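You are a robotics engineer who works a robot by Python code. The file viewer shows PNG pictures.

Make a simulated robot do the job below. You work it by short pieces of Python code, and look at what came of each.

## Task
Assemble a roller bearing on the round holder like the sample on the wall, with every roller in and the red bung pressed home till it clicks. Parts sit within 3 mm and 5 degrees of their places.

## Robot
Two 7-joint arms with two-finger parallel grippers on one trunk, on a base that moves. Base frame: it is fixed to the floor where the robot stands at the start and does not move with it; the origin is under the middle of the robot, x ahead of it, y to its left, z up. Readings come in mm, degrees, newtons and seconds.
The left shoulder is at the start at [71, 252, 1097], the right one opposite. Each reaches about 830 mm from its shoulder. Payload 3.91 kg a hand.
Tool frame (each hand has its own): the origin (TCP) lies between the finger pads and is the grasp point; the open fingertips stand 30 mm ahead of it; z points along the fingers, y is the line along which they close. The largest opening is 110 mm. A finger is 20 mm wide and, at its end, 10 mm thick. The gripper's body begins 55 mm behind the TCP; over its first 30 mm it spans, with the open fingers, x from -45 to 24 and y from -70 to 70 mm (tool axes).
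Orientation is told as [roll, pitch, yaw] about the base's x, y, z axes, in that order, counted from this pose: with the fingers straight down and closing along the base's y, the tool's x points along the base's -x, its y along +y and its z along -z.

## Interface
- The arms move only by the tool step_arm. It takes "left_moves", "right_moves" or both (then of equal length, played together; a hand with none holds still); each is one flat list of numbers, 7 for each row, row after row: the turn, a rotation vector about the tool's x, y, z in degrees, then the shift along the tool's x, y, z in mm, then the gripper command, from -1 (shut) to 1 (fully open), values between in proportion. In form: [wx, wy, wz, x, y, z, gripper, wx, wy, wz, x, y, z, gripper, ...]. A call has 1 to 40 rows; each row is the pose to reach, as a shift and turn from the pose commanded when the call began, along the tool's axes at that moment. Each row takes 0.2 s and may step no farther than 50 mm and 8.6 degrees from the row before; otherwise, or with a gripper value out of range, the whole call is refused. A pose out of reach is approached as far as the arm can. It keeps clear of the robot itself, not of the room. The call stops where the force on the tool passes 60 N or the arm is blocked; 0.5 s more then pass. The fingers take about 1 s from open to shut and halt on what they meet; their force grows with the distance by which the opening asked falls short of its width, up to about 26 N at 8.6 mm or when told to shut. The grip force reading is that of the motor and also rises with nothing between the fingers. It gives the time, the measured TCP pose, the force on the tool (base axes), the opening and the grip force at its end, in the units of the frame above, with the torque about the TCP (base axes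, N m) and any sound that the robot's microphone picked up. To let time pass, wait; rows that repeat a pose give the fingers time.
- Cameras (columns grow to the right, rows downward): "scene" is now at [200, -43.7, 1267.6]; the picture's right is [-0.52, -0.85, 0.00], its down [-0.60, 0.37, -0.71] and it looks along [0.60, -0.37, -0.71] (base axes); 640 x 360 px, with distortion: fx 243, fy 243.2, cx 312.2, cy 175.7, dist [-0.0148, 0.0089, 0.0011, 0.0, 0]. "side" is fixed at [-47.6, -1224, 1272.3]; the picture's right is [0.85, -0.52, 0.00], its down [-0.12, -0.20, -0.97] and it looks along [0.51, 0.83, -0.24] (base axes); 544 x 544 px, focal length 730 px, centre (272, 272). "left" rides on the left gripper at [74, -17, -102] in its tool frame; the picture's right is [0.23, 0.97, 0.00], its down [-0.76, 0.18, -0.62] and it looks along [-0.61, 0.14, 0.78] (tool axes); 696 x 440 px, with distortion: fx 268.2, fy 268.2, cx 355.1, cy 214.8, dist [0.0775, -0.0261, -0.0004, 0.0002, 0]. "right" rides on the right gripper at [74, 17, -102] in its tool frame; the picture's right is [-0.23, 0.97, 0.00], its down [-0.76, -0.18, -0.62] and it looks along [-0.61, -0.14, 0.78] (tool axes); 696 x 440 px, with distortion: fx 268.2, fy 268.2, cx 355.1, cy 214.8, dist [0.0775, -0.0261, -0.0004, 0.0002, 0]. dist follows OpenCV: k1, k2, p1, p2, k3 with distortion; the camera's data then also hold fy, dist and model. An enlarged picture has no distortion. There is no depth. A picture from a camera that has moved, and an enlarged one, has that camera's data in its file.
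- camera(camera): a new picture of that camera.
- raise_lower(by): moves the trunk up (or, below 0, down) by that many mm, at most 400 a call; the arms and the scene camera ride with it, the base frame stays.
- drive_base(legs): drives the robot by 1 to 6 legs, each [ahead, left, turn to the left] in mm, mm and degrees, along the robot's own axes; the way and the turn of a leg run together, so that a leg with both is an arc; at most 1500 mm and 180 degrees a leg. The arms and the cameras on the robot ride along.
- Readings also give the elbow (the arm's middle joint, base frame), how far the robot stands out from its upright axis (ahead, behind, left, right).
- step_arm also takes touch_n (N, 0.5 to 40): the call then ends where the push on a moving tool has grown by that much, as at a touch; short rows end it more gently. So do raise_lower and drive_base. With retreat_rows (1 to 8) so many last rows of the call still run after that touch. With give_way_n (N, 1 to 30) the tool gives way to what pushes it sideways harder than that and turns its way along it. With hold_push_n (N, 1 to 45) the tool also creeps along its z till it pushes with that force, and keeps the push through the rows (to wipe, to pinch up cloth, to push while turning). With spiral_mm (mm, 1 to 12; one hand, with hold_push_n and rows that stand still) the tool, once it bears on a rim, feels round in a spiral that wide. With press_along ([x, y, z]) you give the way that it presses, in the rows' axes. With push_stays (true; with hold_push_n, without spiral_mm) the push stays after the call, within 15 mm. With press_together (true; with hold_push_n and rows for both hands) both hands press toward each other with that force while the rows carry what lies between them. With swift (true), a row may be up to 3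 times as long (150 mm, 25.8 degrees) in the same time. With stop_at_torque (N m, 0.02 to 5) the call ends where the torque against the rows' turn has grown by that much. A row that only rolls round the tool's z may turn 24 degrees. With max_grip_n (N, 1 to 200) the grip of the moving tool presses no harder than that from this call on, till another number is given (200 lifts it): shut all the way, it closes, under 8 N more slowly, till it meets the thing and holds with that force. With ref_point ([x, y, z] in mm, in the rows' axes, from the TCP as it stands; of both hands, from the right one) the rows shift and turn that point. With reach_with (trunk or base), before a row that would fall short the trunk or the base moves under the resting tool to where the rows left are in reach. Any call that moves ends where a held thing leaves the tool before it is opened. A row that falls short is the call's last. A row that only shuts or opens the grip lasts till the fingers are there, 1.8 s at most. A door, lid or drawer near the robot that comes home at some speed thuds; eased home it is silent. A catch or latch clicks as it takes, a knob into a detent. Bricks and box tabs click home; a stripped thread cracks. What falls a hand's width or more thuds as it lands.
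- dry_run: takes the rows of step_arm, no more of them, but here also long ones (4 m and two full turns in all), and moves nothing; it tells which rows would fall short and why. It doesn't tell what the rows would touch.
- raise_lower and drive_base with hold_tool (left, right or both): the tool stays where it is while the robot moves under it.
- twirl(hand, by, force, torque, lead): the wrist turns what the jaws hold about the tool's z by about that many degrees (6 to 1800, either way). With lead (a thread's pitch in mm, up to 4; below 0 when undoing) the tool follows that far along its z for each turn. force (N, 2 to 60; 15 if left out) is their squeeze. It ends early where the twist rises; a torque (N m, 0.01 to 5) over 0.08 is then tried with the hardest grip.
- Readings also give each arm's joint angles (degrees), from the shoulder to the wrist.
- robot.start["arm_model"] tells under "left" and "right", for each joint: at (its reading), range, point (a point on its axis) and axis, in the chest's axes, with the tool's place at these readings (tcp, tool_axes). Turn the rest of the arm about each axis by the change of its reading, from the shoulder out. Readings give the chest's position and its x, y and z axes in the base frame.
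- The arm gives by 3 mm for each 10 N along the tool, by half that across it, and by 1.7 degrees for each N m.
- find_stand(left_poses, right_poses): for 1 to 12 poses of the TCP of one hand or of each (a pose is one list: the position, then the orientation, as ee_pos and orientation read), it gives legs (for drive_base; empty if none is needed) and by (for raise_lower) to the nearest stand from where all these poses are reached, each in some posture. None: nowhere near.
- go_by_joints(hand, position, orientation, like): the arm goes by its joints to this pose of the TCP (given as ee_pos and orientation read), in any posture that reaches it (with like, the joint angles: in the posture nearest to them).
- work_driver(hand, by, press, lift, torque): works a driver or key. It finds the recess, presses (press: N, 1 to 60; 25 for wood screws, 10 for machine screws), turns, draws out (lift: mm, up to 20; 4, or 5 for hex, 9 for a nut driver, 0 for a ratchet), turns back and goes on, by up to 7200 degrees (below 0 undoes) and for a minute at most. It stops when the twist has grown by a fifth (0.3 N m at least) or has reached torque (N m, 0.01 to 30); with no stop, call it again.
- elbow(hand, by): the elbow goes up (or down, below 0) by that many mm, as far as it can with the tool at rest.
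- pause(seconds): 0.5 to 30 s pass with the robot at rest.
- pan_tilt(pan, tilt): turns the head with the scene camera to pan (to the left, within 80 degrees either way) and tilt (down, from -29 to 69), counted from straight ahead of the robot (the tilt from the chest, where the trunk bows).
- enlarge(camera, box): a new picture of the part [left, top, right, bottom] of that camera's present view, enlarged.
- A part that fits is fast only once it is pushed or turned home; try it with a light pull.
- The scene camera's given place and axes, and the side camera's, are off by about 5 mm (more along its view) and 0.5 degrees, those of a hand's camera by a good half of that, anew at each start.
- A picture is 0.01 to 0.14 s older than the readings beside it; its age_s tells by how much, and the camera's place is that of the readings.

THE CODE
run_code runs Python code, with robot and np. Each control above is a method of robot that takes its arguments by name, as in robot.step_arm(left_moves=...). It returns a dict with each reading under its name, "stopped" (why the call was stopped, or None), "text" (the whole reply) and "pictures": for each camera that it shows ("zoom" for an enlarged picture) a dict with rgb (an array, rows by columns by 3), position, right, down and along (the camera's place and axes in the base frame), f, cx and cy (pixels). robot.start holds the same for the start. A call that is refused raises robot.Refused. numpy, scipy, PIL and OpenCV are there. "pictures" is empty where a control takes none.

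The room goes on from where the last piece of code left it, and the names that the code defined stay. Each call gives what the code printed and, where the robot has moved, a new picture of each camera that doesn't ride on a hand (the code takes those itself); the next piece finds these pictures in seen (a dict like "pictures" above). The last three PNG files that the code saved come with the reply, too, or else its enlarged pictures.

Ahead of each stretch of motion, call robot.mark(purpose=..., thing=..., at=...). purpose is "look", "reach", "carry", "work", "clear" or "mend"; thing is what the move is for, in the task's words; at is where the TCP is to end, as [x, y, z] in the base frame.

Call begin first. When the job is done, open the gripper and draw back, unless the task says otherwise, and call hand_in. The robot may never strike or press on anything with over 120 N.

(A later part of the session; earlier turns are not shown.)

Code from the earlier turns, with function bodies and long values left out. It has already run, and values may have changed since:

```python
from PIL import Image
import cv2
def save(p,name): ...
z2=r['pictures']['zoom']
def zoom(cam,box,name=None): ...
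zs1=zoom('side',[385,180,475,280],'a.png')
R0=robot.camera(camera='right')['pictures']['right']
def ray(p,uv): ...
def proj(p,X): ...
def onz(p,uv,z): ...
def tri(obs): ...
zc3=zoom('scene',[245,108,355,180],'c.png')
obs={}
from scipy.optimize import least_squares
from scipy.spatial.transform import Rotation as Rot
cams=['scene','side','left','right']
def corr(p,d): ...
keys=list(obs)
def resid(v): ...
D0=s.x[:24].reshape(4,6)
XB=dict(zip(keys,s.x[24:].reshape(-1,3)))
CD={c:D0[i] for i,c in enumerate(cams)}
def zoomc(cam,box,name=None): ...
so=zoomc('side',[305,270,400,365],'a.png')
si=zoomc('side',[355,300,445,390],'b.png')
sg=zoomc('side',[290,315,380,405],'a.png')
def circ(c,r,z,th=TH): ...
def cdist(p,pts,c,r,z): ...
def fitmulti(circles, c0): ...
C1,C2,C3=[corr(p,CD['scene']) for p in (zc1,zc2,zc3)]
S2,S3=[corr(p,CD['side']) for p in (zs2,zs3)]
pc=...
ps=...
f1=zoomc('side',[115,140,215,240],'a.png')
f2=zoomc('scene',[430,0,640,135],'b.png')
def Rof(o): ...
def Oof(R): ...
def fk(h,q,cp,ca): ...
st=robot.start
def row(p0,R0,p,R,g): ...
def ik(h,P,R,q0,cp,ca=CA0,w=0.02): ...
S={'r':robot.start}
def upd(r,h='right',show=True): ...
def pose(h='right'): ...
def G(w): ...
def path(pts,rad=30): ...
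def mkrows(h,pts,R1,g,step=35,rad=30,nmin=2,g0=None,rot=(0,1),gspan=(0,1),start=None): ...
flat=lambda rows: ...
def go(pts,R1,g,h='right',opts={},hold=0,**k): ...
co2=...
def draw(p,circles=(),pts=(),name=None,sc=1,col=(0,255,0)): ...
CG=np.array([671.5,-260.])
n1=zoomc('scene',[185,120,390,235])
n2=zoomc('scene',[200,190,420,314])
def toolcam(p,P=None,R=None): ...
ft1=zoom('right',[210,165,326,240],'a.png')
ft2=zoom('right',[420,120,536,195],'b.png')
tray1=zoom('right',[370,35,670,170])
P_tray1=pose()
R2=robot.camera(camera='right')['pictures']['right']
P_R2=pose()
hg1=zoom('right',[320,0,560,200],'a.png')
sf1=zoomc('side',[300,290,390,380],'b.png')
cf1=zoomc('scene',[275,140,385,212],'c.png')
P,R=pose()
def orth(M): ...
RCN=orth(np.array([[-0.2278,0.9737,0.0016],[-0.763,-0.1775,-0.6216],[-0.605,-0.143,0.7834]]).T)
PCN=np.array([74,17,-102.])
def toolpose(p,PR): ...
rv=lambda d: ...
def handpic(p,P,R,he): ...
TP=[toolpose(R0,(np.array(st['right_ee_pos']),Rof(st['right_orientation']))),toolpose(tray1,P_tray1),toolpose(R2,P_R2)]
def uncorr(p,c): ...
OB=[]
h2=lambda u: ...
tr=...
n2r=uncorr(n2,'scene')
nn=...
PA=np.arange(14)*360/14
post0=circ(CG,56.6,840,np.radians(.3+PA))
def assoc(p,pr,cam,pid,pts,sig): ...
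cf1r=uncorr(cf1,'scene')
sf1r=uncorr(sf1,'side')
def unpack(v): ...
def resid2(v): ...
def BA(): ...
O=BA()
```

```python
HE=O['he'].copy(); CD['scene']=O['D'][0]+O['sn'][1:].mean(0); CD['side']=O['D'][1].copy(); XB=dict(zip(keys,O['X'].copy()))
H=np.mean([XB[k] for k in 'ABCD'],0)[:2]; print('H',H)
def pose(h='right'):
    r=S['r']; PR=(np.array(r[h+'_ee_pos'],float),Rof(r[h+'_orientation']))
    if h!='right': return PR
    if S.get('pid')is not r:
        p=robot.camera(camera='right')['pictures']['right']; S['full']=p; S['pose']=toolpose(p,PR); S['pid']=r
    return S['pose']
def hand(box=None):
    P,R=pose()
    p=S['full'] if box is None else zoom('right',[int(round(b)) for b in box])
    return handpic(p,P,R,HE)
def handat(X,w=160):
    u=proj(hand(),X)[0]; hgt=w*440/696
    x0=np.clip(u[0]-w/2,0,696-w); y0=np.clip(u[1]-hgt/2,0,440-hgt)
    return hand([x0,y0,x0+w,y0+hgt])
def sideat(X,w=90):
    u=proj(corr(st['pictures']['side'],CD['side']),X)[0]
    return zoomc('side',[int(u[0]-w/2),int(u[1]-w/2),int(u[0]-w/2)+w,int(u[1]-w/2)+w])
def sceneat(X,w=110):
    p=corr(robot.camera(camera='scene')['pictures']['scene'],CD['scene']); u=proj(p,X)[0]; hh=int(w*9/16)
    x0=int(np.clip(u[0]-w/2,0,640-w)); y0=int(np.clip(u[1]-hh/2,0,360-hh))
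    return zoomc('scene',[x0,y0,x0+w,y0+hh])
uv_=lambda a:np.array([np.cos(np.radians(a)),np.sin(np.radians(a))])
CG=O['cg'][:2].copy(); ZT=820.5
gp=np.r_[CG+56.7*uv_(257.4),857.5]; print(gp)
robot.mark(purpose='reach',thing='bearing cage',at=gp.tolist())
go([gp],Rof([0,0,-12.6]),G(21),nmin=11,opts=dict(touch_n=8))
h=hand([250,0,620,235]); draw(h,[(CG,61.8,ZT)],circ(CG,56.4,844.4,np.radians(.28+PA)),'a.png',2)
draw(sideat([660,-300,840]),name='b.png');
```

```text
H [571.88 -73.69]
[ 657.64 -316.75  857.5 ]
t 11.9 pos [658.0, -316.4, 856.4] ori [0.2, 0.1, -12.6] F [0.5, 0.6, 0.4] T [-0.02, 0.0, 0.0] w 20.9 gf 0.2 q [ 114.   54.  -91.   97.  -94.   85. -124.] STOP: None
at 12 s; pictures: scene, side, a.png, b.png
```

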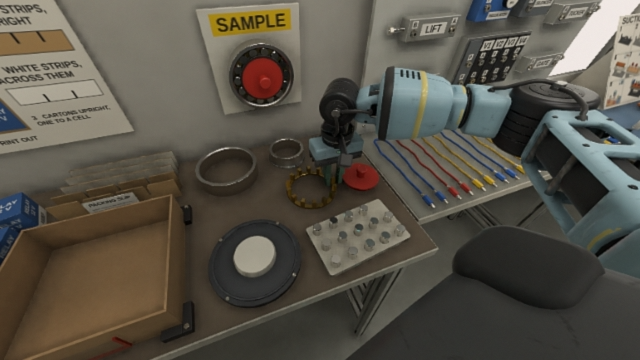

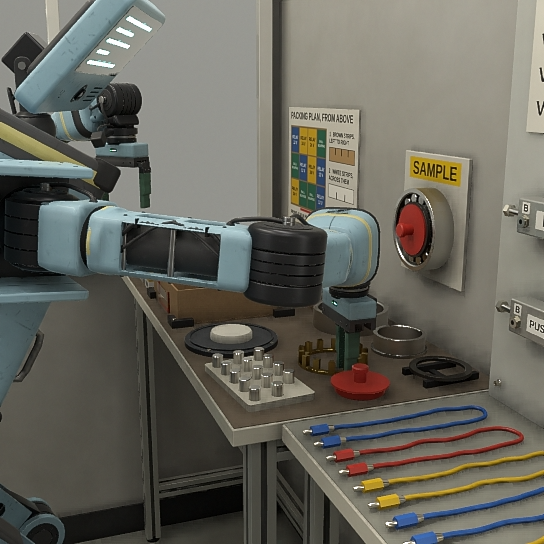

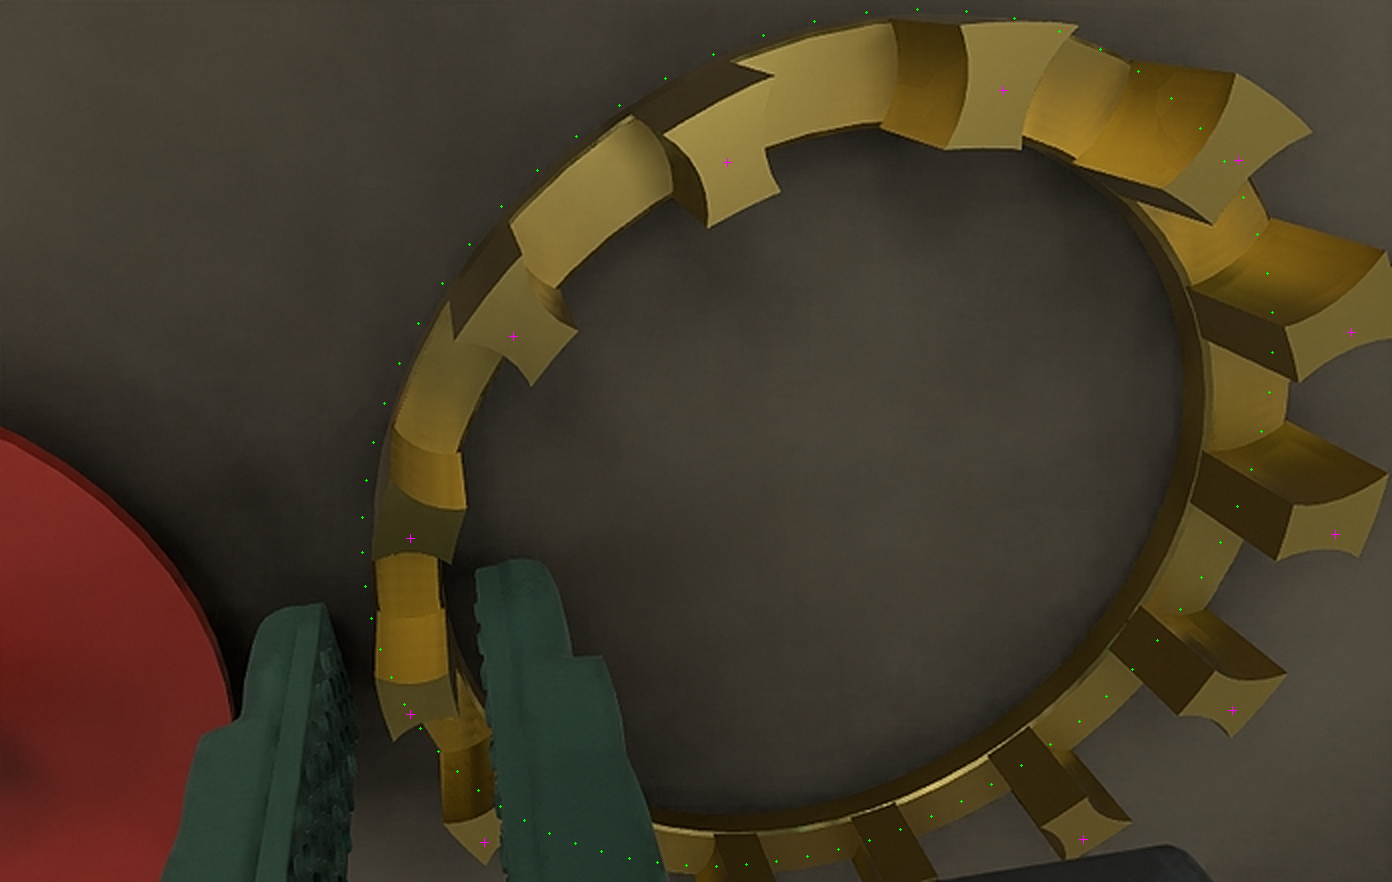

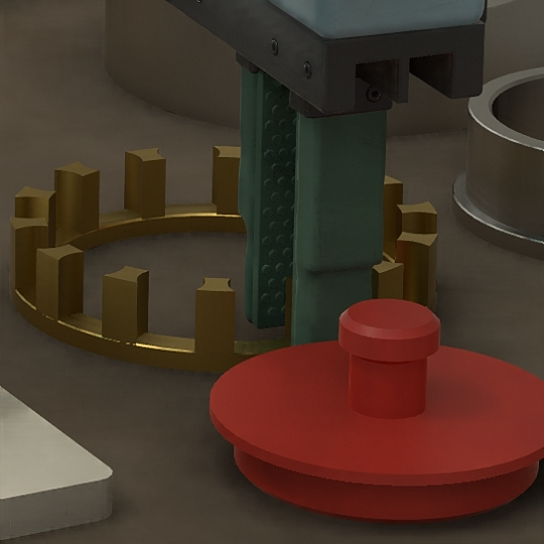

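```python
TP.append(pose()); hc2=h
post0=circ(CG,56.4,844.4,np.radians(.28+PA))
cg_pts=[h2(u) for u in [(419.5,530),(522,328),(732,157),(1001.5,87),(1231.5,154),(1329,523),(1227.5,700),(1081,826),(419,703)]]
assoc(hc2,hc2,'right',3,cg_pts,1)
OB+=[(hc2,'right',3,('tip',1,-1,10.45),h2((324,604)),1.5),(hc2,'right',3,('tip',1,1,10.45),h2((476,571)),1.5)]
O=BA(); print(pose()[0])
```

```text
D [[ 1.65 -2.57  1.11 -0.35 -0.15 -0.41]
 [ 0.28 -0.55  1.96 -0.07  0.07 -0.12]
 [ 1.1  -0.51  1.16 -0.14 -0.03  0.14]]
he [ 2.01 -0.61 -2.31 -0.09 -0.24 -0.13]
tn [[ 0.1  -0.11 -0.69 -0.13  0.01  0.  ]
 [-0.06  0.04  0.05  0.   -0.02  0.04]
 [ 0.    0.72 -0.17  0.03 -0.01 -0.08]
 [-0.1  -0.3   1.69  0.02 -0.   -0.01]]
sn [[ 0.13 -0.07 -0.18  0.   -0.02 -0.03]
 [-0.11  0.01  0.32 -0.01  0.   -0.01]
 [ 0.    0.02 -0.09 -0.    0.01  0.03]
 [-0.    0.    0.    0.   -0.   -0.  ]]
cg [ 670.26 -260.72  843.64   56.4     0.31]
hw [9.69]
X [[ 642.16  -26.61  831.68]
 [ 618.11 -142.81  830.94]
 [ 501.66 -118.87  831.54]
 [ 525.79   -2.68  831.48]
 [ 479.28 -194.84  849.16]
 [ 475.64 -232.78  849.79]
 [ 471.59 -270.65  849.53]
 [ 467.45 -308.29  849.56]
 [ 463.55 -345.99  849.11]
 [ 517.02 -199.66  849.03]
 [ 512.92 -236.44  849.21]
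 [ 509.55 -275.4   848.94]
 [ 505.15 -312.54  848.93]
 [ 500.85 -349.73  849.31]
 [ 554.93 -203.64  849.03]
 [ 550.65 -241.24  848.91]
 [ 547.33 -278.34  848.69]
 [ 542.58 -316.5   849.15]]
rms 0.7484247168377692 [-1.21 -0.15 -0.43 -0.68 -0.51  0.26 -0.02  0.01  0.32 -0.14  0.21  0.27  0.06  0.33  0.17 -0.54  0.09  0.54 -0.48  0.27  1.35 -0.51 -1.34  0.34]
[ 657.81 -315.83  856.71]
at 12 s; pictures: none, as the robot has not moved
```

```python
HE=O['he'].copy(); CD['scene']=O['D'][0]+O['sn'][1:3].mean(0); CD['side']=O['D'][1].copy(); XB=dict(zip(keys,O['X'].copy()))
H=np.mean([XB[k] for k in 'ABCD'],0)[:2]; print('H',H); CG=O['cg'][:2].copy(); ZT=820.0
def grip(g,n=1,**k): return upd(robot.step_arm(right_moves=[0,0,0,0,0,0,g]*n,**k))
grip(-1,2)
P,R=pose()
tp=np.r_[H+56.4*uv_(257.4),893]
robot.mark(purpose='carry',thing='bearing cage',at=[tp[0],tp[1],865])
if 4<S['r']['right_gripper_width']<11:
    go([[P[0],P[1],915],[tp[0],tp[1],915],tp],Rof([0,0,-12.6]),-1,step=28,rad=[25,15],hold=2)
h=hand([230,0,680,284]); draw(h,[(H,37.3,843.7),(H,76.6,833.2),(H,39.5,829)],[XB[k] for k in 'ABCD'],'a.png',2)
sv=sideat([H[0],H[1],860],100); draw(sv,name='b.png',sc=2);
```

```text
H [571.93 -72.74]
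t 12.7 pos [658.1, -316.1, 856.5] ori [0.2, 0.0, -12.6] F [0.4, 1.2, 1.5] T [0.04, 0.03, 0.02] w 9.6 gf 25.8 q [ 114.   54.  -91.   97.  -94.   85. -124.] STOP: None
t 15.7 pos [560.7, -127.7, 902.5] ori [-0.2, -0.1, -12.7] F [0.1, -0.1, 0.1] T [0.01, 0.0, 0.01] w 0.0 gf 20.2 q [120.  36. -91. 117. -90.  89. -87.] STOP: stopped in row 14 (right hand): the held thing left the tool; the commanded pose is now the measured one
at 16 s; pictures: scene, side, a.png, b.png
```

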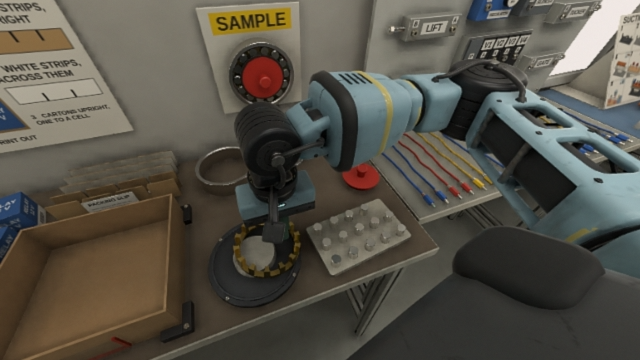

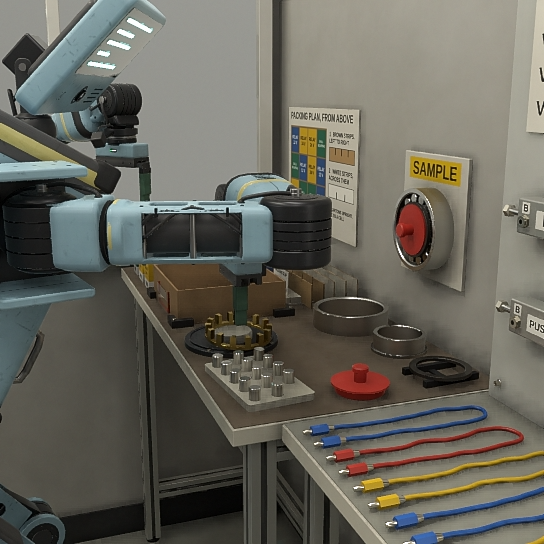

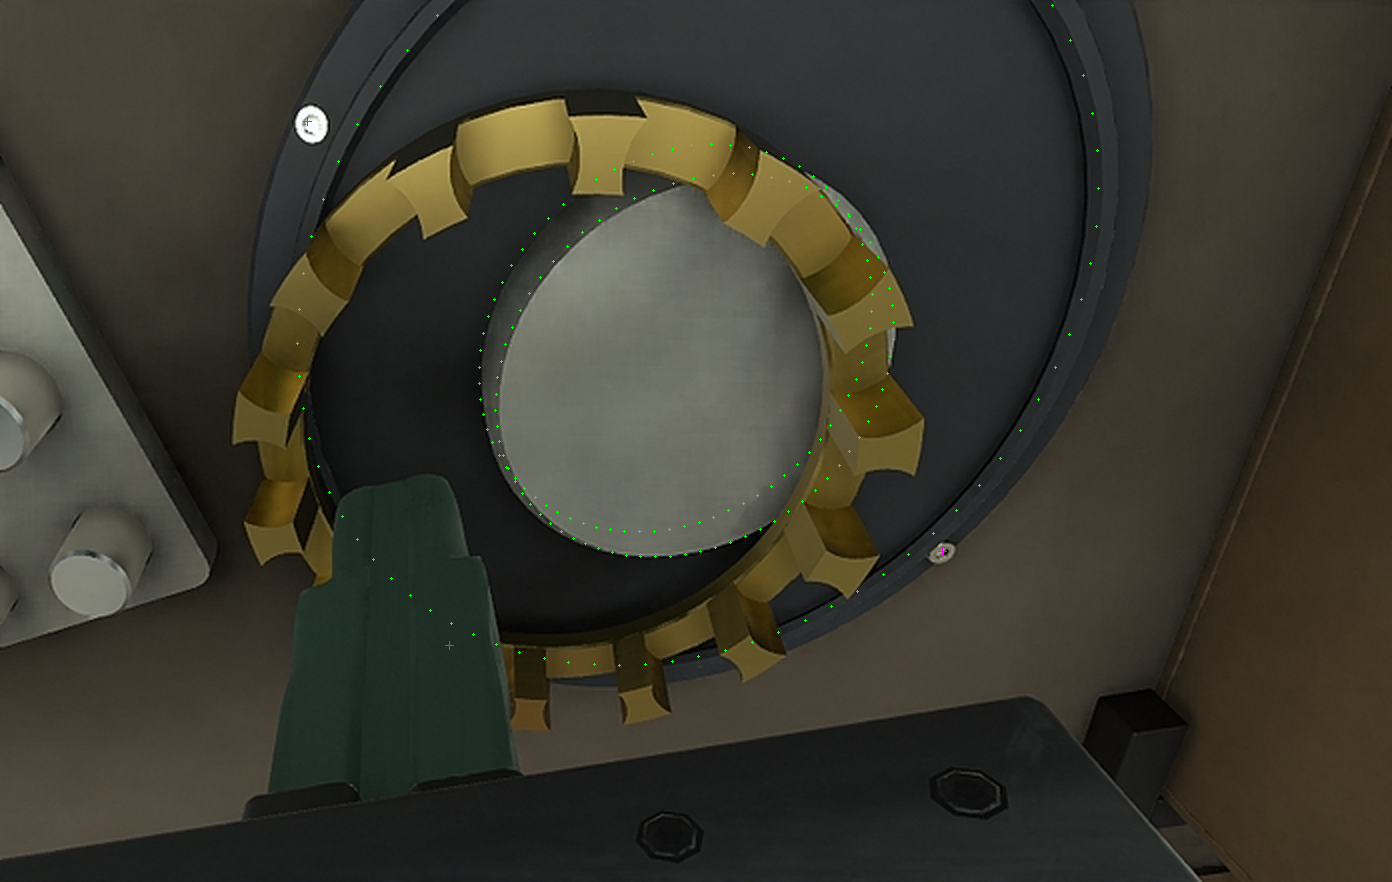

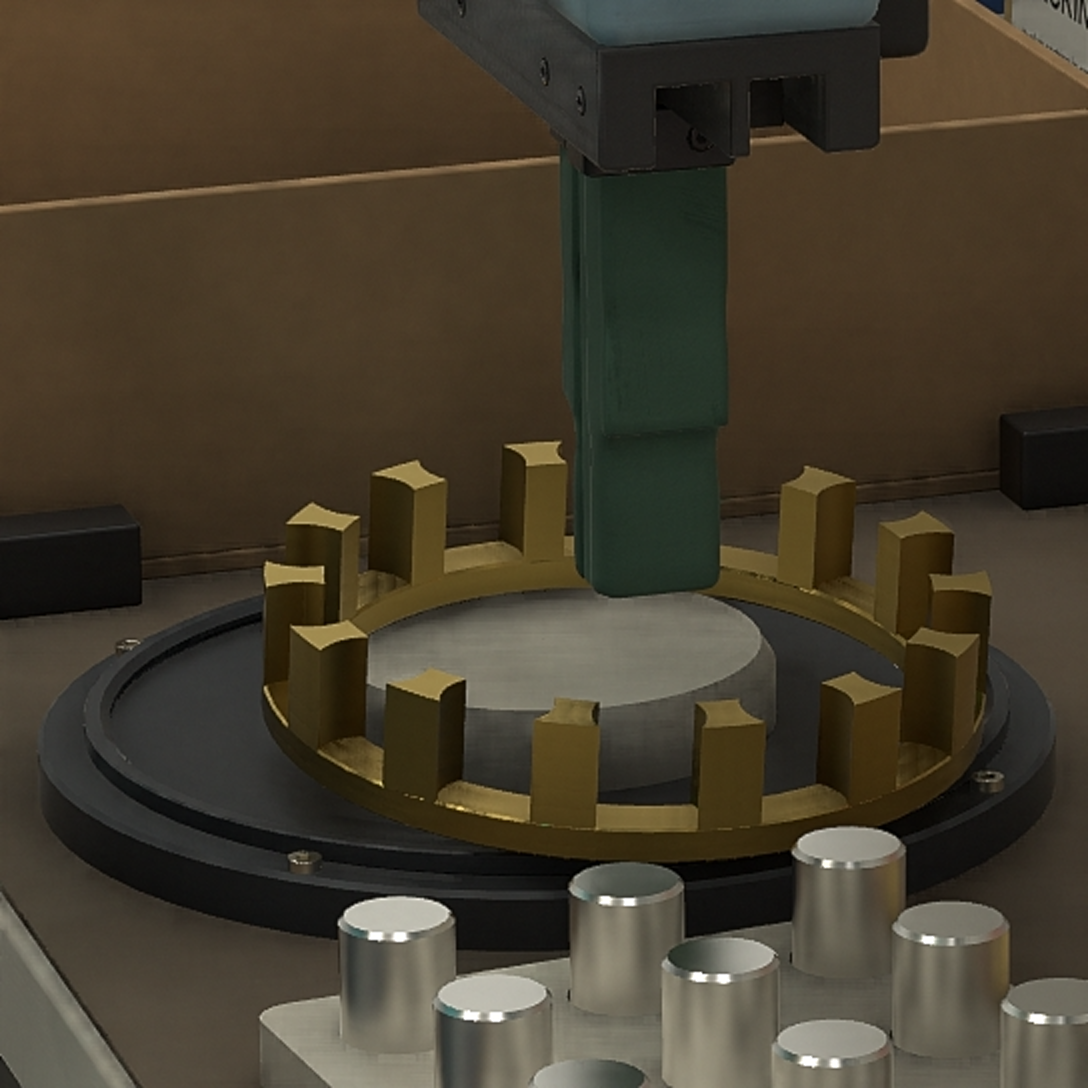

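```python
print(S['r']['text'])
def fitcage(views,x0,free=(0,1,2,3,4,5),rp=56.4):
    x0=np.array(x0,float); free=list(free)
    def model(x): return x[:3]+circ((0,0),rp,0,np.radians(x[5]+PA))@rv([x[3],x[4],0]).T
    def f(v):
        x=x0.copy(); x[free]=v; M=model(x); out=[]
        for p,pts,w in views:
            U=proj(p,M)
            for u in pts: d=U-u; out.append(w*d[np.linalg.norm(d,axis=1).argmin()])
        return np.concatenate(out)
    best=None
    for da in (0,6,12,-6,-12):
        xx=x0.copy(); xx[5]+=da
        s=least_squares(f,xx[free])
        if best is None or s.cost<best.cost: best=s
    x=x0.copy(); x[free]=best.x; print('cage',x,'rms',best.fun.std().round(2)); return x,model(x)
hp=[h2(u) for u in [(602,155),(432.5,195.5),(764,202),(872,318),(888.5,451),(840,571),(750,656.5),(642,704),(262.5,423.5),(312,297),(276,540)]]
sp=[h2(u) for u in [(537,450),(408,476),(323,517),(294,573),(328,636),(426,684),(567,712),(729,714),(860,688),(942,643),(960,583),(915,526),(818,481)]]
x,M=fitcage([(h,hp,1)],[585,-95,860,5,0,0])
x,M=fitcage([(h,hp,1),(sv,sp,1)],x); print(M)
print(onz(h,[h2((312,124)),h2((942,552))],831.5),XB['C'],XB['A'])
h_hold1=h
draw(sceneat([505,-270,840],130),pts=[XB[k] for k in keys],name='a.png',sc=2);
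```

```text
time_s: 15.7
left_ee_pos: [495.1, 258.2, 1072.6]
left_orientation: [0.0, -0.1, 24.6]
left_wrist_force: [-0.6, -0.1, -0.4]
left_ft_torque: [0.02, 0.05, -0.04]
left_gripper_width: 109.8
left_finger_force: 0.0
left_joint angles: [138.0, 60.0, -76.9, 126.6, -64.9, 106.9, -83.9]
left_elbow: [378.2, 527.7, 1161.7]
right_ee_pos: [560.7, -127.7, 902.5]
right_orientation: [-0.2, -0.1, -12.7]
right_wrist_force: [0.1, -0.1, 0.1]
right_ft_torque: [0.01, 0.0, 0.01]
right_gripper_width: 0.0
right_finger_force: 20.2
right_joint angles: [120.3, 36.3, -91.0, 117.1, -90.2, 89.4, -86.6]
right_elbow: [482.0, -424.0, 1097.3]
right joints allow a turn about the tool's z of: [260.0, -80.0]
trunk travel left (down, up): [-361.0, 154.0]
robot x, y, heading: [124.2, -0.9, -0.0]
stands out: [484.0, 303.0, 594.0, 487.0]
chest position: [179.1, 0.1, 1105.7]
chest axes: [[0.8658, -0.0017, -0.5004], [0.0019, 1.0, 0.0], [0.5004, -0.0009, 0.8658]]
head pan, tilt: [-31.4, 45.0]
stopped in row 14 (right hand): the held thing left the tool; the commanded pose is now the measured one
cage [ 572.61 -102.36  861.85    6.78   -0.52    0.22] rms 0.54
cage [ 572.08 -102.35  862.84    6.44    0.01    0.08] rms 0.96
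[[ 628.48 -102.27  862.84]
 [ 622.87  -77.96  865.59]
 [ 607.19  -58.49  867.79]
 [ 584.56  -47.69  869.01]
 [ 559.46  -47.73  869.01]
 [ 536.86  -58.58  867.78]
 [ 521.24  -78.1   865.58]
 [ 515.68 -102.43  862.84]
 [ 521.3  -126.74  860.09]
 [ 536.98 -146.22  857.89]
 [ 559.61 -157.01  856.67]
 [ 584.71 -156.97  856.67]
 [ 607.31 -146.12  857.89]
 [ 622.93 -126.6   860.1 ]]
[[ 502.4  -118.29  831.5 ]
 [ 642.51  -26.58  831.5 ]] [ 501.66 -118.87  831.54] [642.16 -26.61 831.68]
at 16 s; pictures: a.png
```

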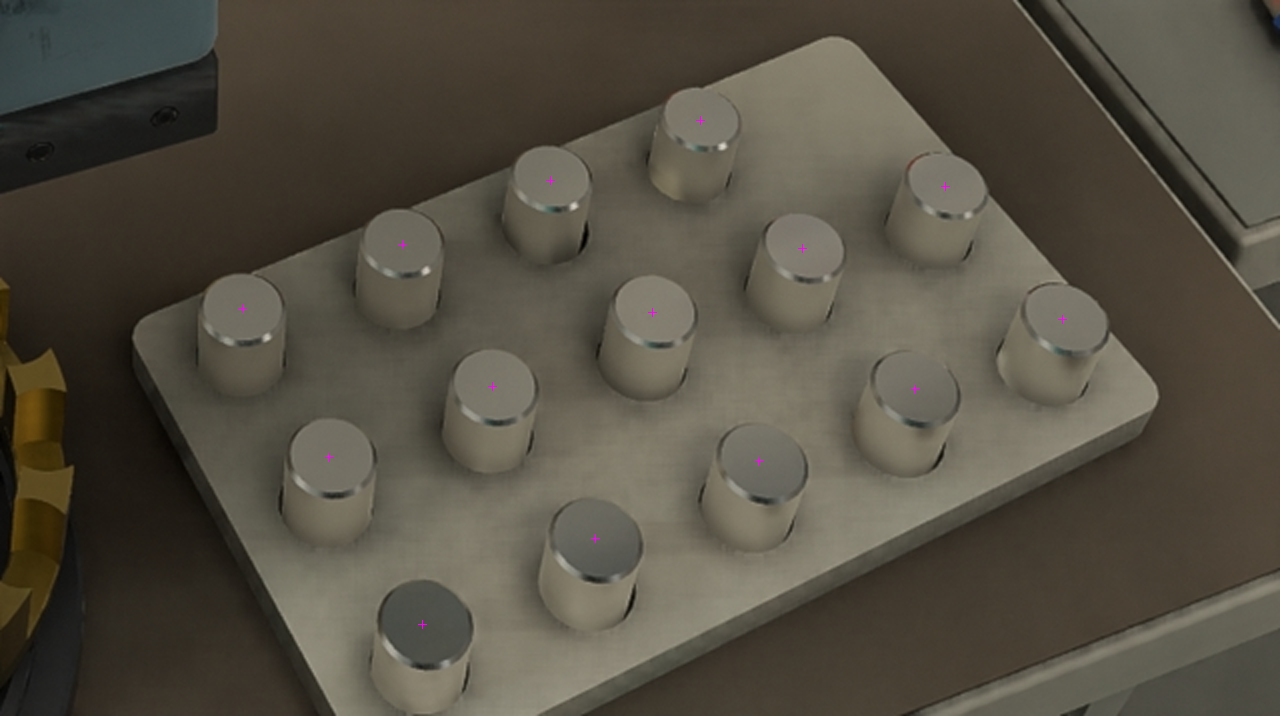

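```python
H=np.array([572.3,-72.6])
robot.mark(purpose='mend',thing='bearing cage',at=[H[0],H[1],877])
rows=mkrows('right',[[H[0],H[1],902],[H[0],H[1],877]],Rof([0,0,0]),-1,step=18,rad=14)
last=rows[-1][:6]
for w in list(np.linspace(8,84,15))+[84]: rows.append(last+[G(w)])
r=upd(robot.step_arm(right_moves=flat(rows)))
h=hand([130,0,630,316]); draw(h,[(H,37.3,843.7),(H,76.6,833.2),(H,39.5,829)],np.r_[[XB[k] for k in 'ABCD'],circ(H,56.4,852.5,np.radians(PA))],'a.png',2)
sv=sideat([H[0],H[1],850],100); draw(sv,name='b.png',sc=2);
```

```text
t 20.7 pos [572.0, -72.7, 875.9] ori [-0.2, 0.0, 0.1] F [-0.9, -0.2, -0.3] T [-0.01, 0.0, 0.03] w 81.7 gf 0.1 q [117.  26. -92. 110. -93.  88. -97.] STOP: None
at 21 s; pictures: scene, side, a.png, b.png
```

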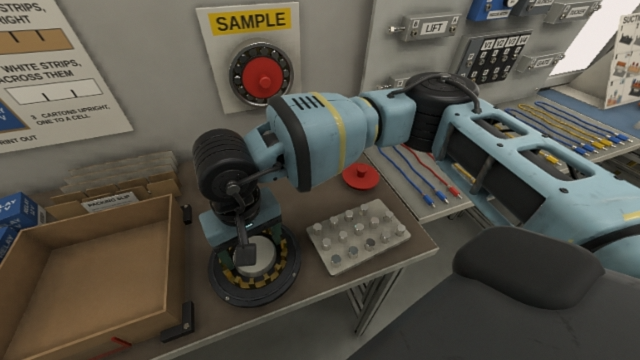

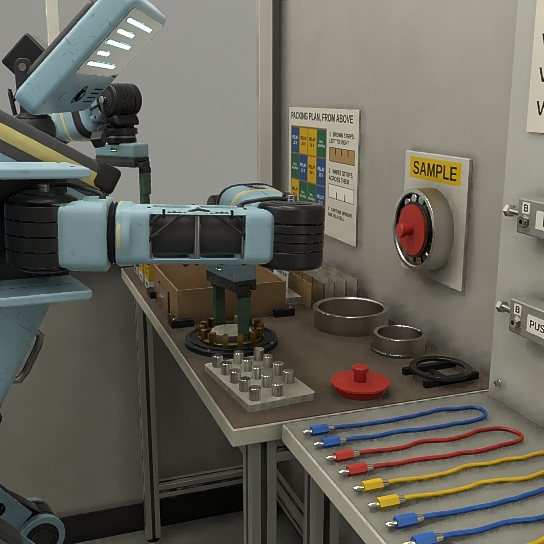

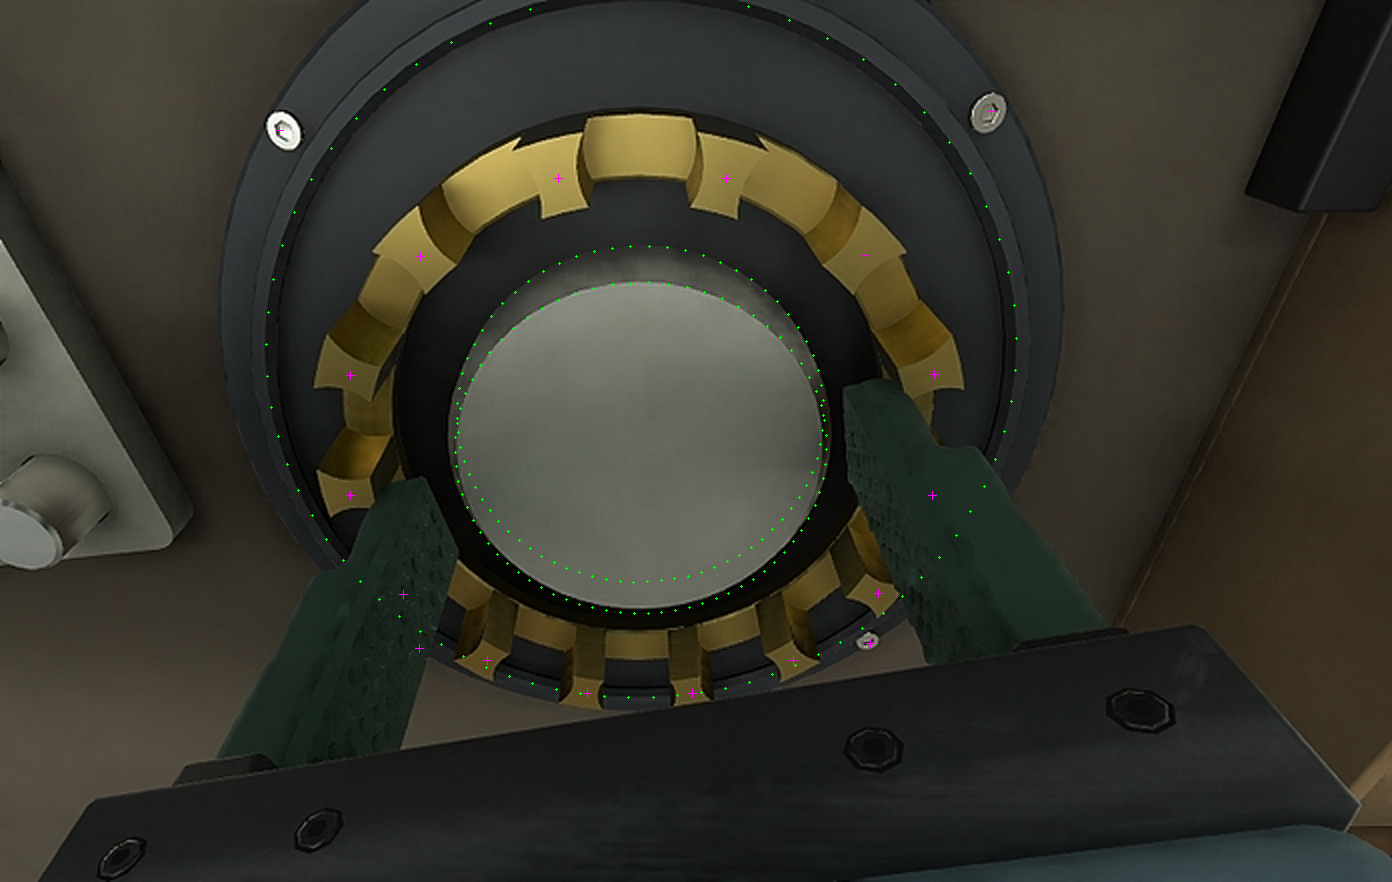

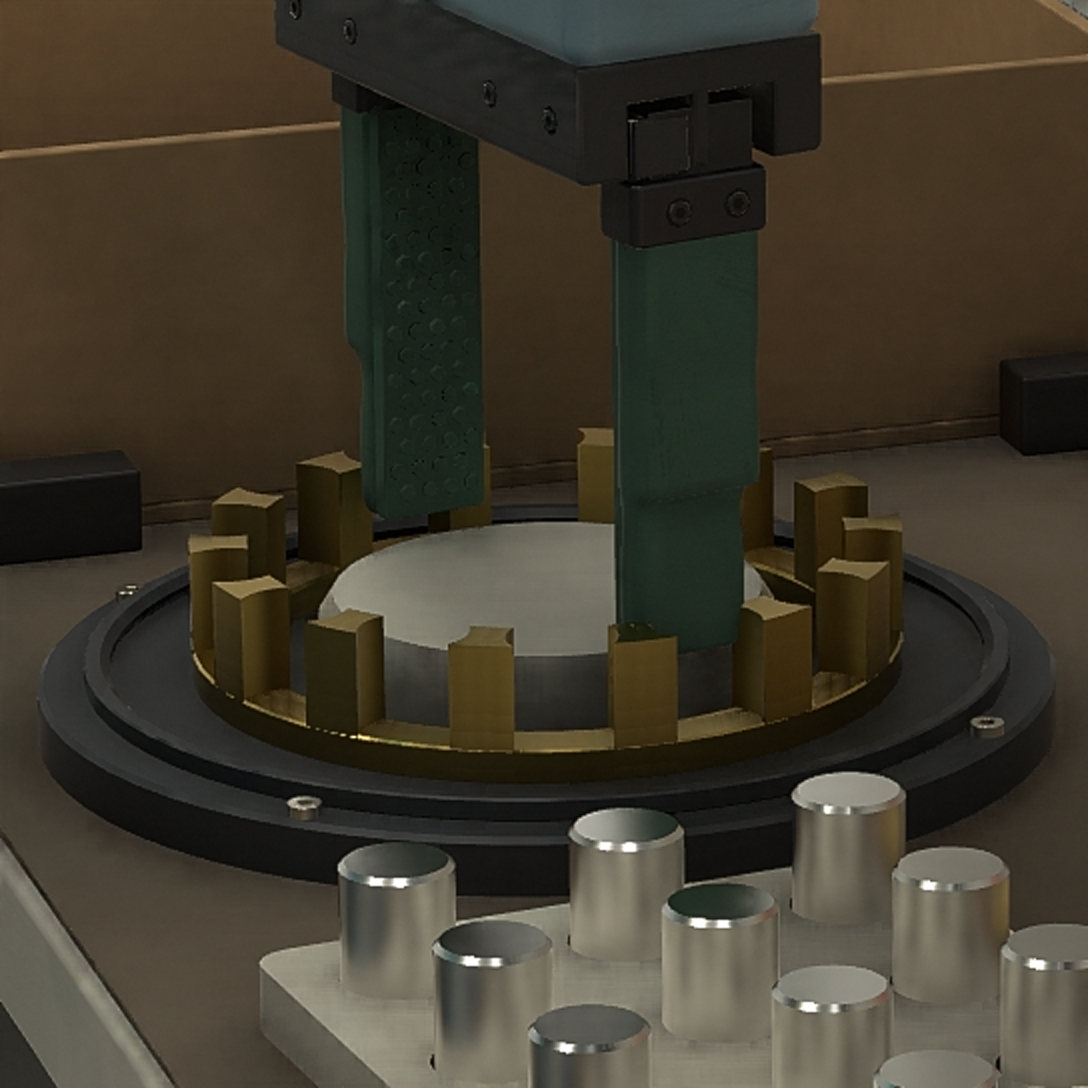

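```python
hp=[h2(u) for u in [(557,176),(722,177),(420,252),(861,253),(348,374),(932.5,373.5),(349,492)]]
x,M=fitcage([(h,hp,1)],[572,-72.6,852.5,0,0,0],free=(0,1,2,5))
sp=[h2(u) for u in [(331,462),(248,498),(218,542),(249,587),(346,620),(482,636),(643,633),(775,608),(855,567),(872,522),(830,484)]]
fitcage([(h,hp,1),(sv,sp,1)],x)
H2=lambda L:[h2(u) for u in L]
fitmulti([('boss top',37,843.5,[(h,H2([(640,283),(457,440),(822,440),(640,609),(520,322),(760,322)])),(sv,H2([(333,587),(546,521),(546,657)]))])],H)
print(onz(h,H2([(284,130),(988,113),(867,641)]),831.5))
fitmulti([('cage in bot',52,820,[(hc2,H2([(1183,400),(1150,560),(1000,730),(750,817),(1120,210),(880,129),(665,812)])),(hg1 and handpic(hg1,*TP[2],HE),H2([(690,88),(977,370),(700,725),(600,738),(945,490)]))])],CG)
for u in ([(961,25),(1078,25),(1021,149),(946,148)],[(1387,474),(1359,556),(1277,558),(1293,505)],[(376,679),(447,677),(459,716),(394,741)]):
    q=dict(hc2); q['position']=hc2['position']+O['tn'][3,:3]
    a=onz(q,H2(u),843.64); print(np.linalg.norm(a[:,:2]-CG,axis=1),np.linalg.norm(a-np.roll(a,1,0),axis=1))
def recorr(p,c):
    d=D0[cams.index(c)]; q=dict(p); R=rv(d[3:]).T; q['position']=p['position']-d[:3]
    for k in('right','down','along'): q[k]=R@p[k]
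    return corr(q,CD[c])
print('inner')
si_,C3_,cf1_,so_,co2_,n1_,S3_=recorr(si,'side'),recorr(C3,'scene'),recorr(cf1,'scene'),recorr(so,'side'),recorr(co2,'scene'),recorr(n1,'scene'),recorr(S3,'side')
fitmulti([('top out',45,850,[(si_,[(112,192),(428,201),(270,246),(270,149),(180,234),(360,238)]),(C3_,[(84,100),(238,85),(165,132),(160,53),(110,124),(215,117)]),(n1_,H2([(528,182),(741,172),(635,241),(635,110)]))]),
 ('flange top',49,824,[(si_,[(96,280),(437,292),(270,338),(160,321),(370,329)]),(C3_,[(84,135),(246,120),(165,174)]),(n1_,H2([(524,230),(750,222),(635,293)]))]),
 ('flange bot',49,818,[(si_,[(270,355),(160,338),(370,345),(96,293)]),(C3_,[(165,180)])])],(810,-270))
print('sample knob',tri([(corr(z2,CD['scene']),(323,224)),(corr(zs1,CD['side']),(103,274))]))
draw(sideat([572,-72,1020],220),pts=[[572,-72.7,876+190]],name='a.png',sc=2)
draw(sceneat([572,-72,1020],280),pts=[[572,-72.7,876+190]],name='b.png',sc=2);
```

```text
cage [572.13 -72.95 851.91   0.     0.    -0.11] rms 0.61
cage [571.97 -72.81 853.17   0.15   0.08   0.06] rms 1.17
centre [571.9  -72.74] rms 0.25
   boss top r 36.8 z 843.4
[[ 501.91 -118.07  831.5 ]
 [ 525.94   -3.1   831.5 ]
 [ 641.44  -27.2   831.5 ]]
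centre [ 670.2  -260.79] rms 1.63
   cage in bot r 50.9 z 821.1
[61.33 61.26 51.49 51.62] [ 9.75 10.72  9.82  7.34]
[61.15 61.38 51.47 51.43] [ 9.76 10.66  9.99  7.01]
[61.18 51.79 51.46 61.22] [10.37  9.46  6.49  9.85]
inner
centre [ 813.76 -268.4 ] rms 1.21
   top out r 46.8 z 852.0
   flange top r 51.1 z 825.3
   flange bot r 50.4 z 819.8
sample knob (array([ 829.94, -237.93, 1034.73]), array([0.7, 0.7]))
at 21 s; pictures: a.png, b.png
```

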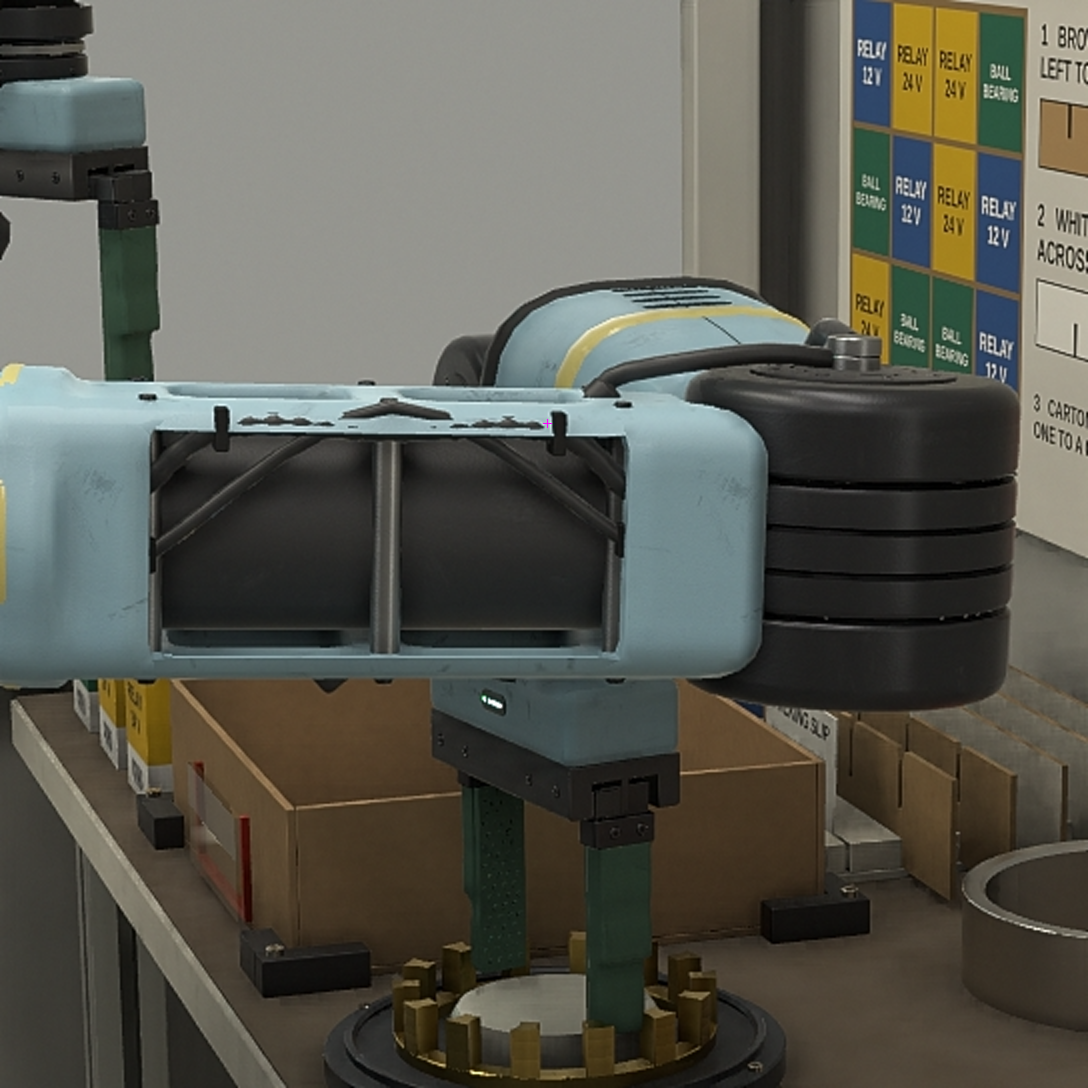

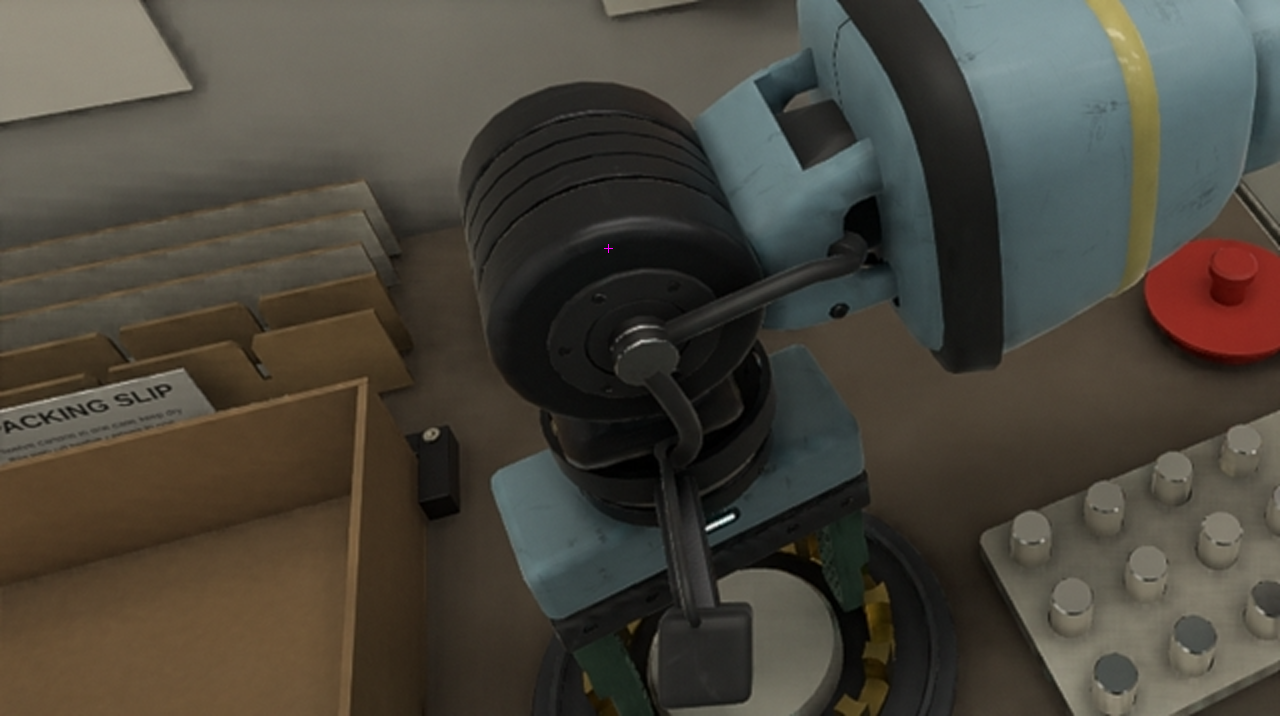

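```python
sm=sceneat([858,-244,1034],130); draw(sm,name='a.png',sc=2)
im=np.clip((sm['rgb']/255.)**0.6*255,0,255).astype(np.uint8); Image.fromarray(cv2.resize(im[:,130:510],None,fx=3,fy=3,interpolation=cv2.INTER_CUBIC)).save('a.png')
sm2=sideat([865,-244,1034],90); im=np.clip((sm2['rgb']/255.)**0.6*255,0,255).astype(np.uint8); Image.fromarray(cv2.resize(im,None,fx=2,fy=2,interpolation=cv2.INTER_CUBIC)).save('b.png')
```

```text
at 21 s; pictures: a.png, b.png
```

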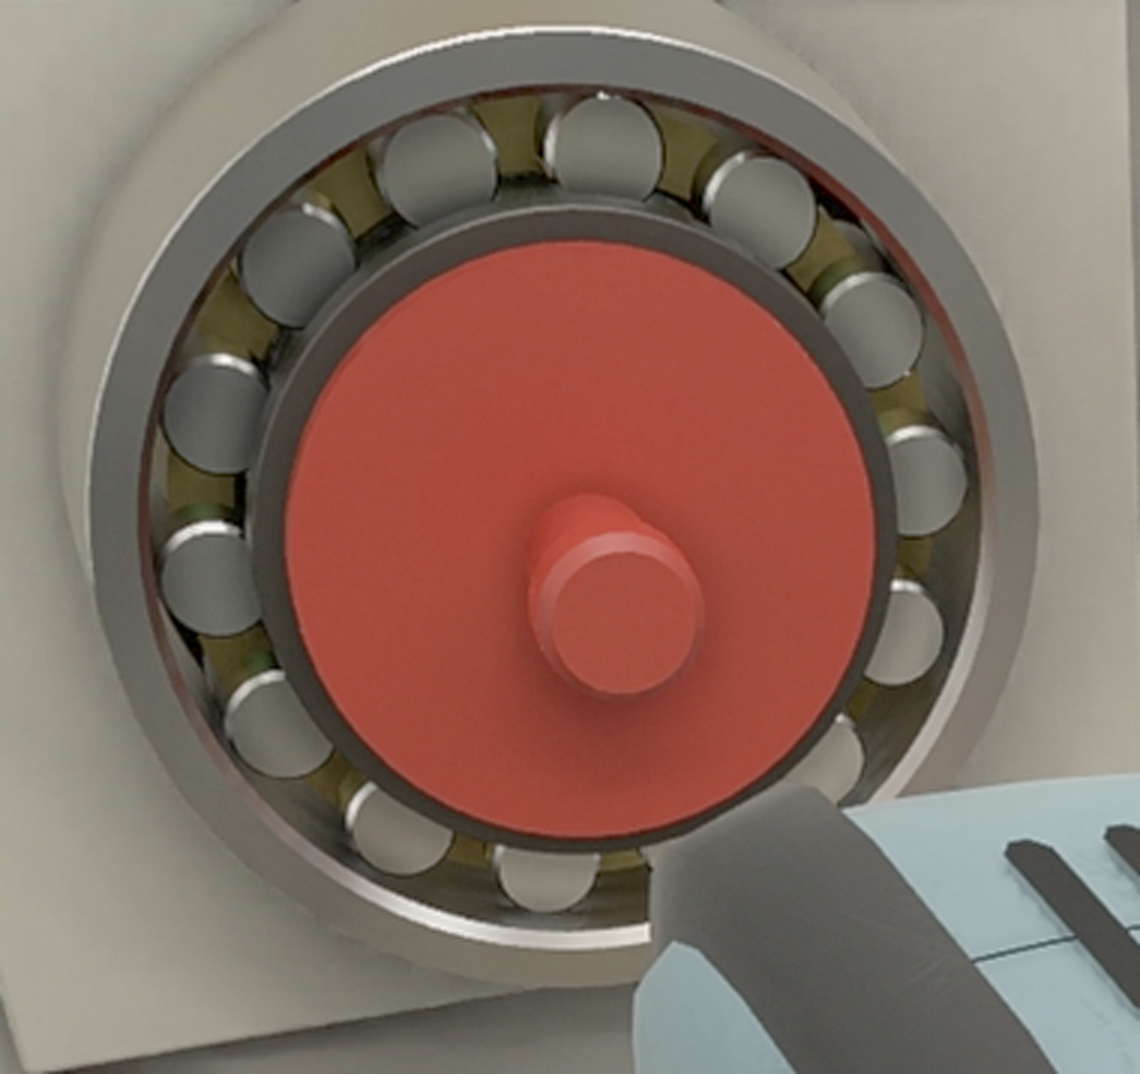

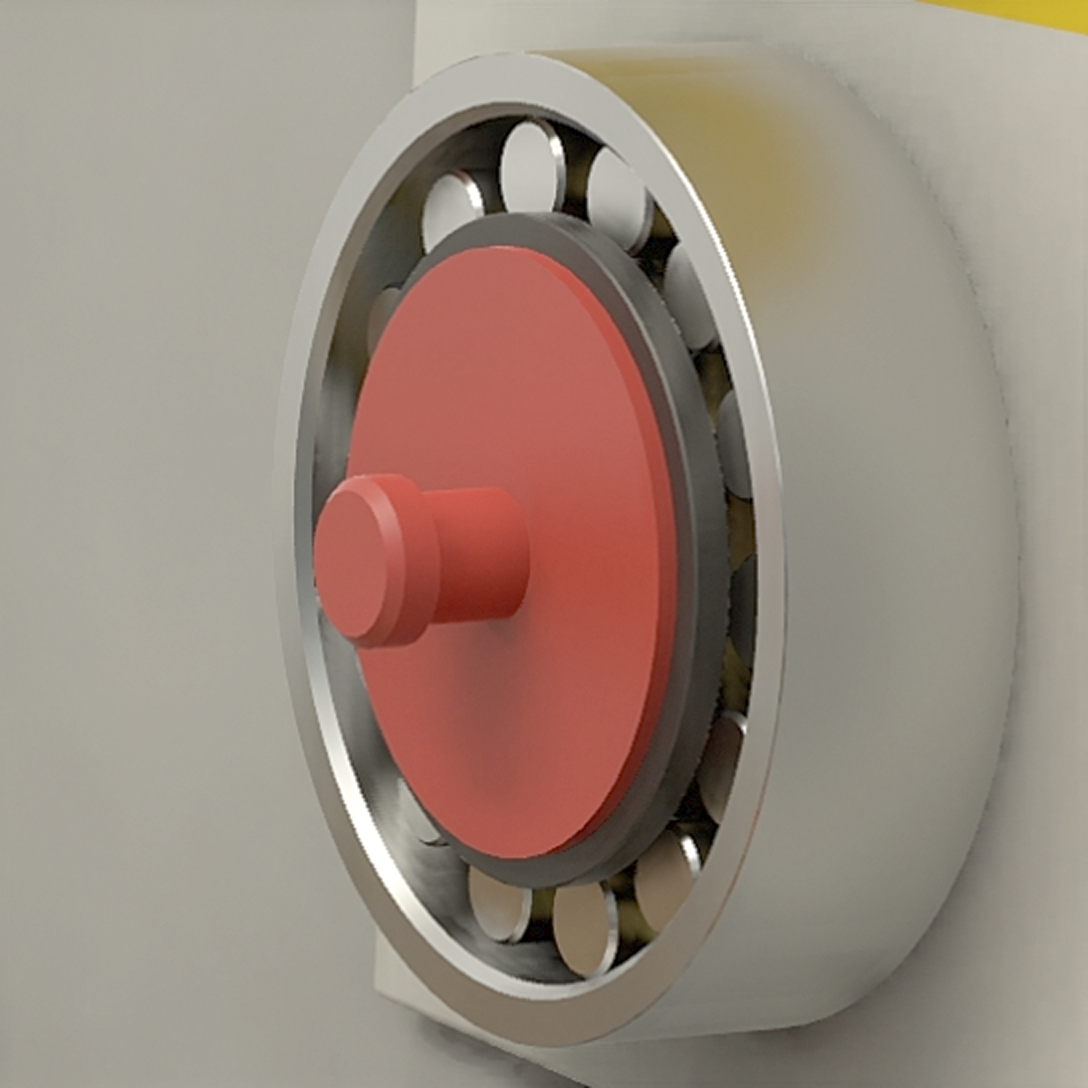

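```python
t3=lambda L:[(np.array(u,float)+.5)/3-.5+[130,0] for u in L]
def resample(yaw):
    n=np.array([-np.cos(np.radians(yaw)),-np.sin(np.radians(yaw)),0]); ey=np.array([0,0,1.]); ex=np.cross(ey,n)
    Rm=np.array([ex,ey,n]).T; Pm=np.array([858,-244,1034.])
    return toolcam(sm,Pm,Rm),toolcam(sm2,Pm,Rm)
a,b=resample(-11.8)
fitmulti([('outer top',74.5,0,[(a,t3([(565,31),(92,500),(1040,510),(560,988),(230,172),(900,175)])),(b,H2([(520,53),(274,520),(787,600),(555,1047)]))]),
('bung top',46,3,[(a,t3([(580,240),(286,530),(875,545),(575,837)])),(b,H2([(495,246),(658,570),(512,857)]))]),
('washer top',51,0,[(a,t3([(580,208),(252,530),(898,540),(575,853)])),(b,H2([(515,213),(695,570),(535,886)]))]),
('rollers',56.4,-6,[(a,t3([(606,153),(762,213),(872,333),(917,484),(892,635),(547,863),(399,826),(279,727),(218,583),(217,419),(297,268),(440,170)])),(b,H2([(528,173),(449,225),(615,202),(582,925),(497,888),(664,882)]))]),
],(0,0))
for z in (-8,-10,-12,-14,-16):
    P_=onz(a,t3([(472,103),(543,93),(497,180),(546,175),(692,202),(655,187),(366,150),(393,213),(355,238),(165,517),(236,505)]),z); print(z,P_[:,:2].round(1).tolist())
```

```text
centre [0.43 0.08] rms 1.14
   outer top r 74.6 z 0.9
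   bung top r 46.2 z 4.3
   washer top r 50.7 z 1.0
   rollers r 56.5 z -5.9
-8 [[-5.5, 63.8], [5.1, 64.1], [-3.5, 53.0], [3.8, 52.9], [25.3, 46.8], [19.9, 49.5], [-21.8, 59.1], [-19.5, 50.1], [-25.6, 47.3], [-61.3, 10.8], [-50.5, 11.2]]
-10 [[-5.2, 63.2], [5.4, 63.5], [-3.2, 52.4], [4.1, 52.3], [25.7, 46.1], [20.3, 48.9], [-21.6, 58.5], [-19.2, 49.5], [-25.4, 46.6], [-61.2, 10.0], [-50.3, 10.4]]
-12 [[-4.9, 62.6], [5.7, 62.9], [-2.9, 51.7], [4.5, 51.6], [26.1, 45.5], [20.7, 48.2], [-21.4, 57.8], [-19.0, 48.8], [-25.2, 46.0], [-61.1, 9.2], [-50.2, 9.6]]
-14 [[-4.6, 62.0], [6.0, 62.3], [-2.6, 51.1], [4.8, 51.0], [26.5, 44.8], [21.0, 47.6], [-21.1, 57.2], [-18.8, 48.2], [-25.0, 45.3], [-61.0, 8.5], [-50.1, 8.8]]
-16 [[-4.4, 61.4], [6.3, 61.7], [-2.4, 50.5], [5.1, 50.4], [26.9, 44.1], [21.4, 46.9], [-20.9, 56.6], [-18.5, 47.5], [-24.8, 44.7], [-60.9, 7.7], [-50.0, 8.0]]
at 21 s; pictures: none, as the robot has not moved
```

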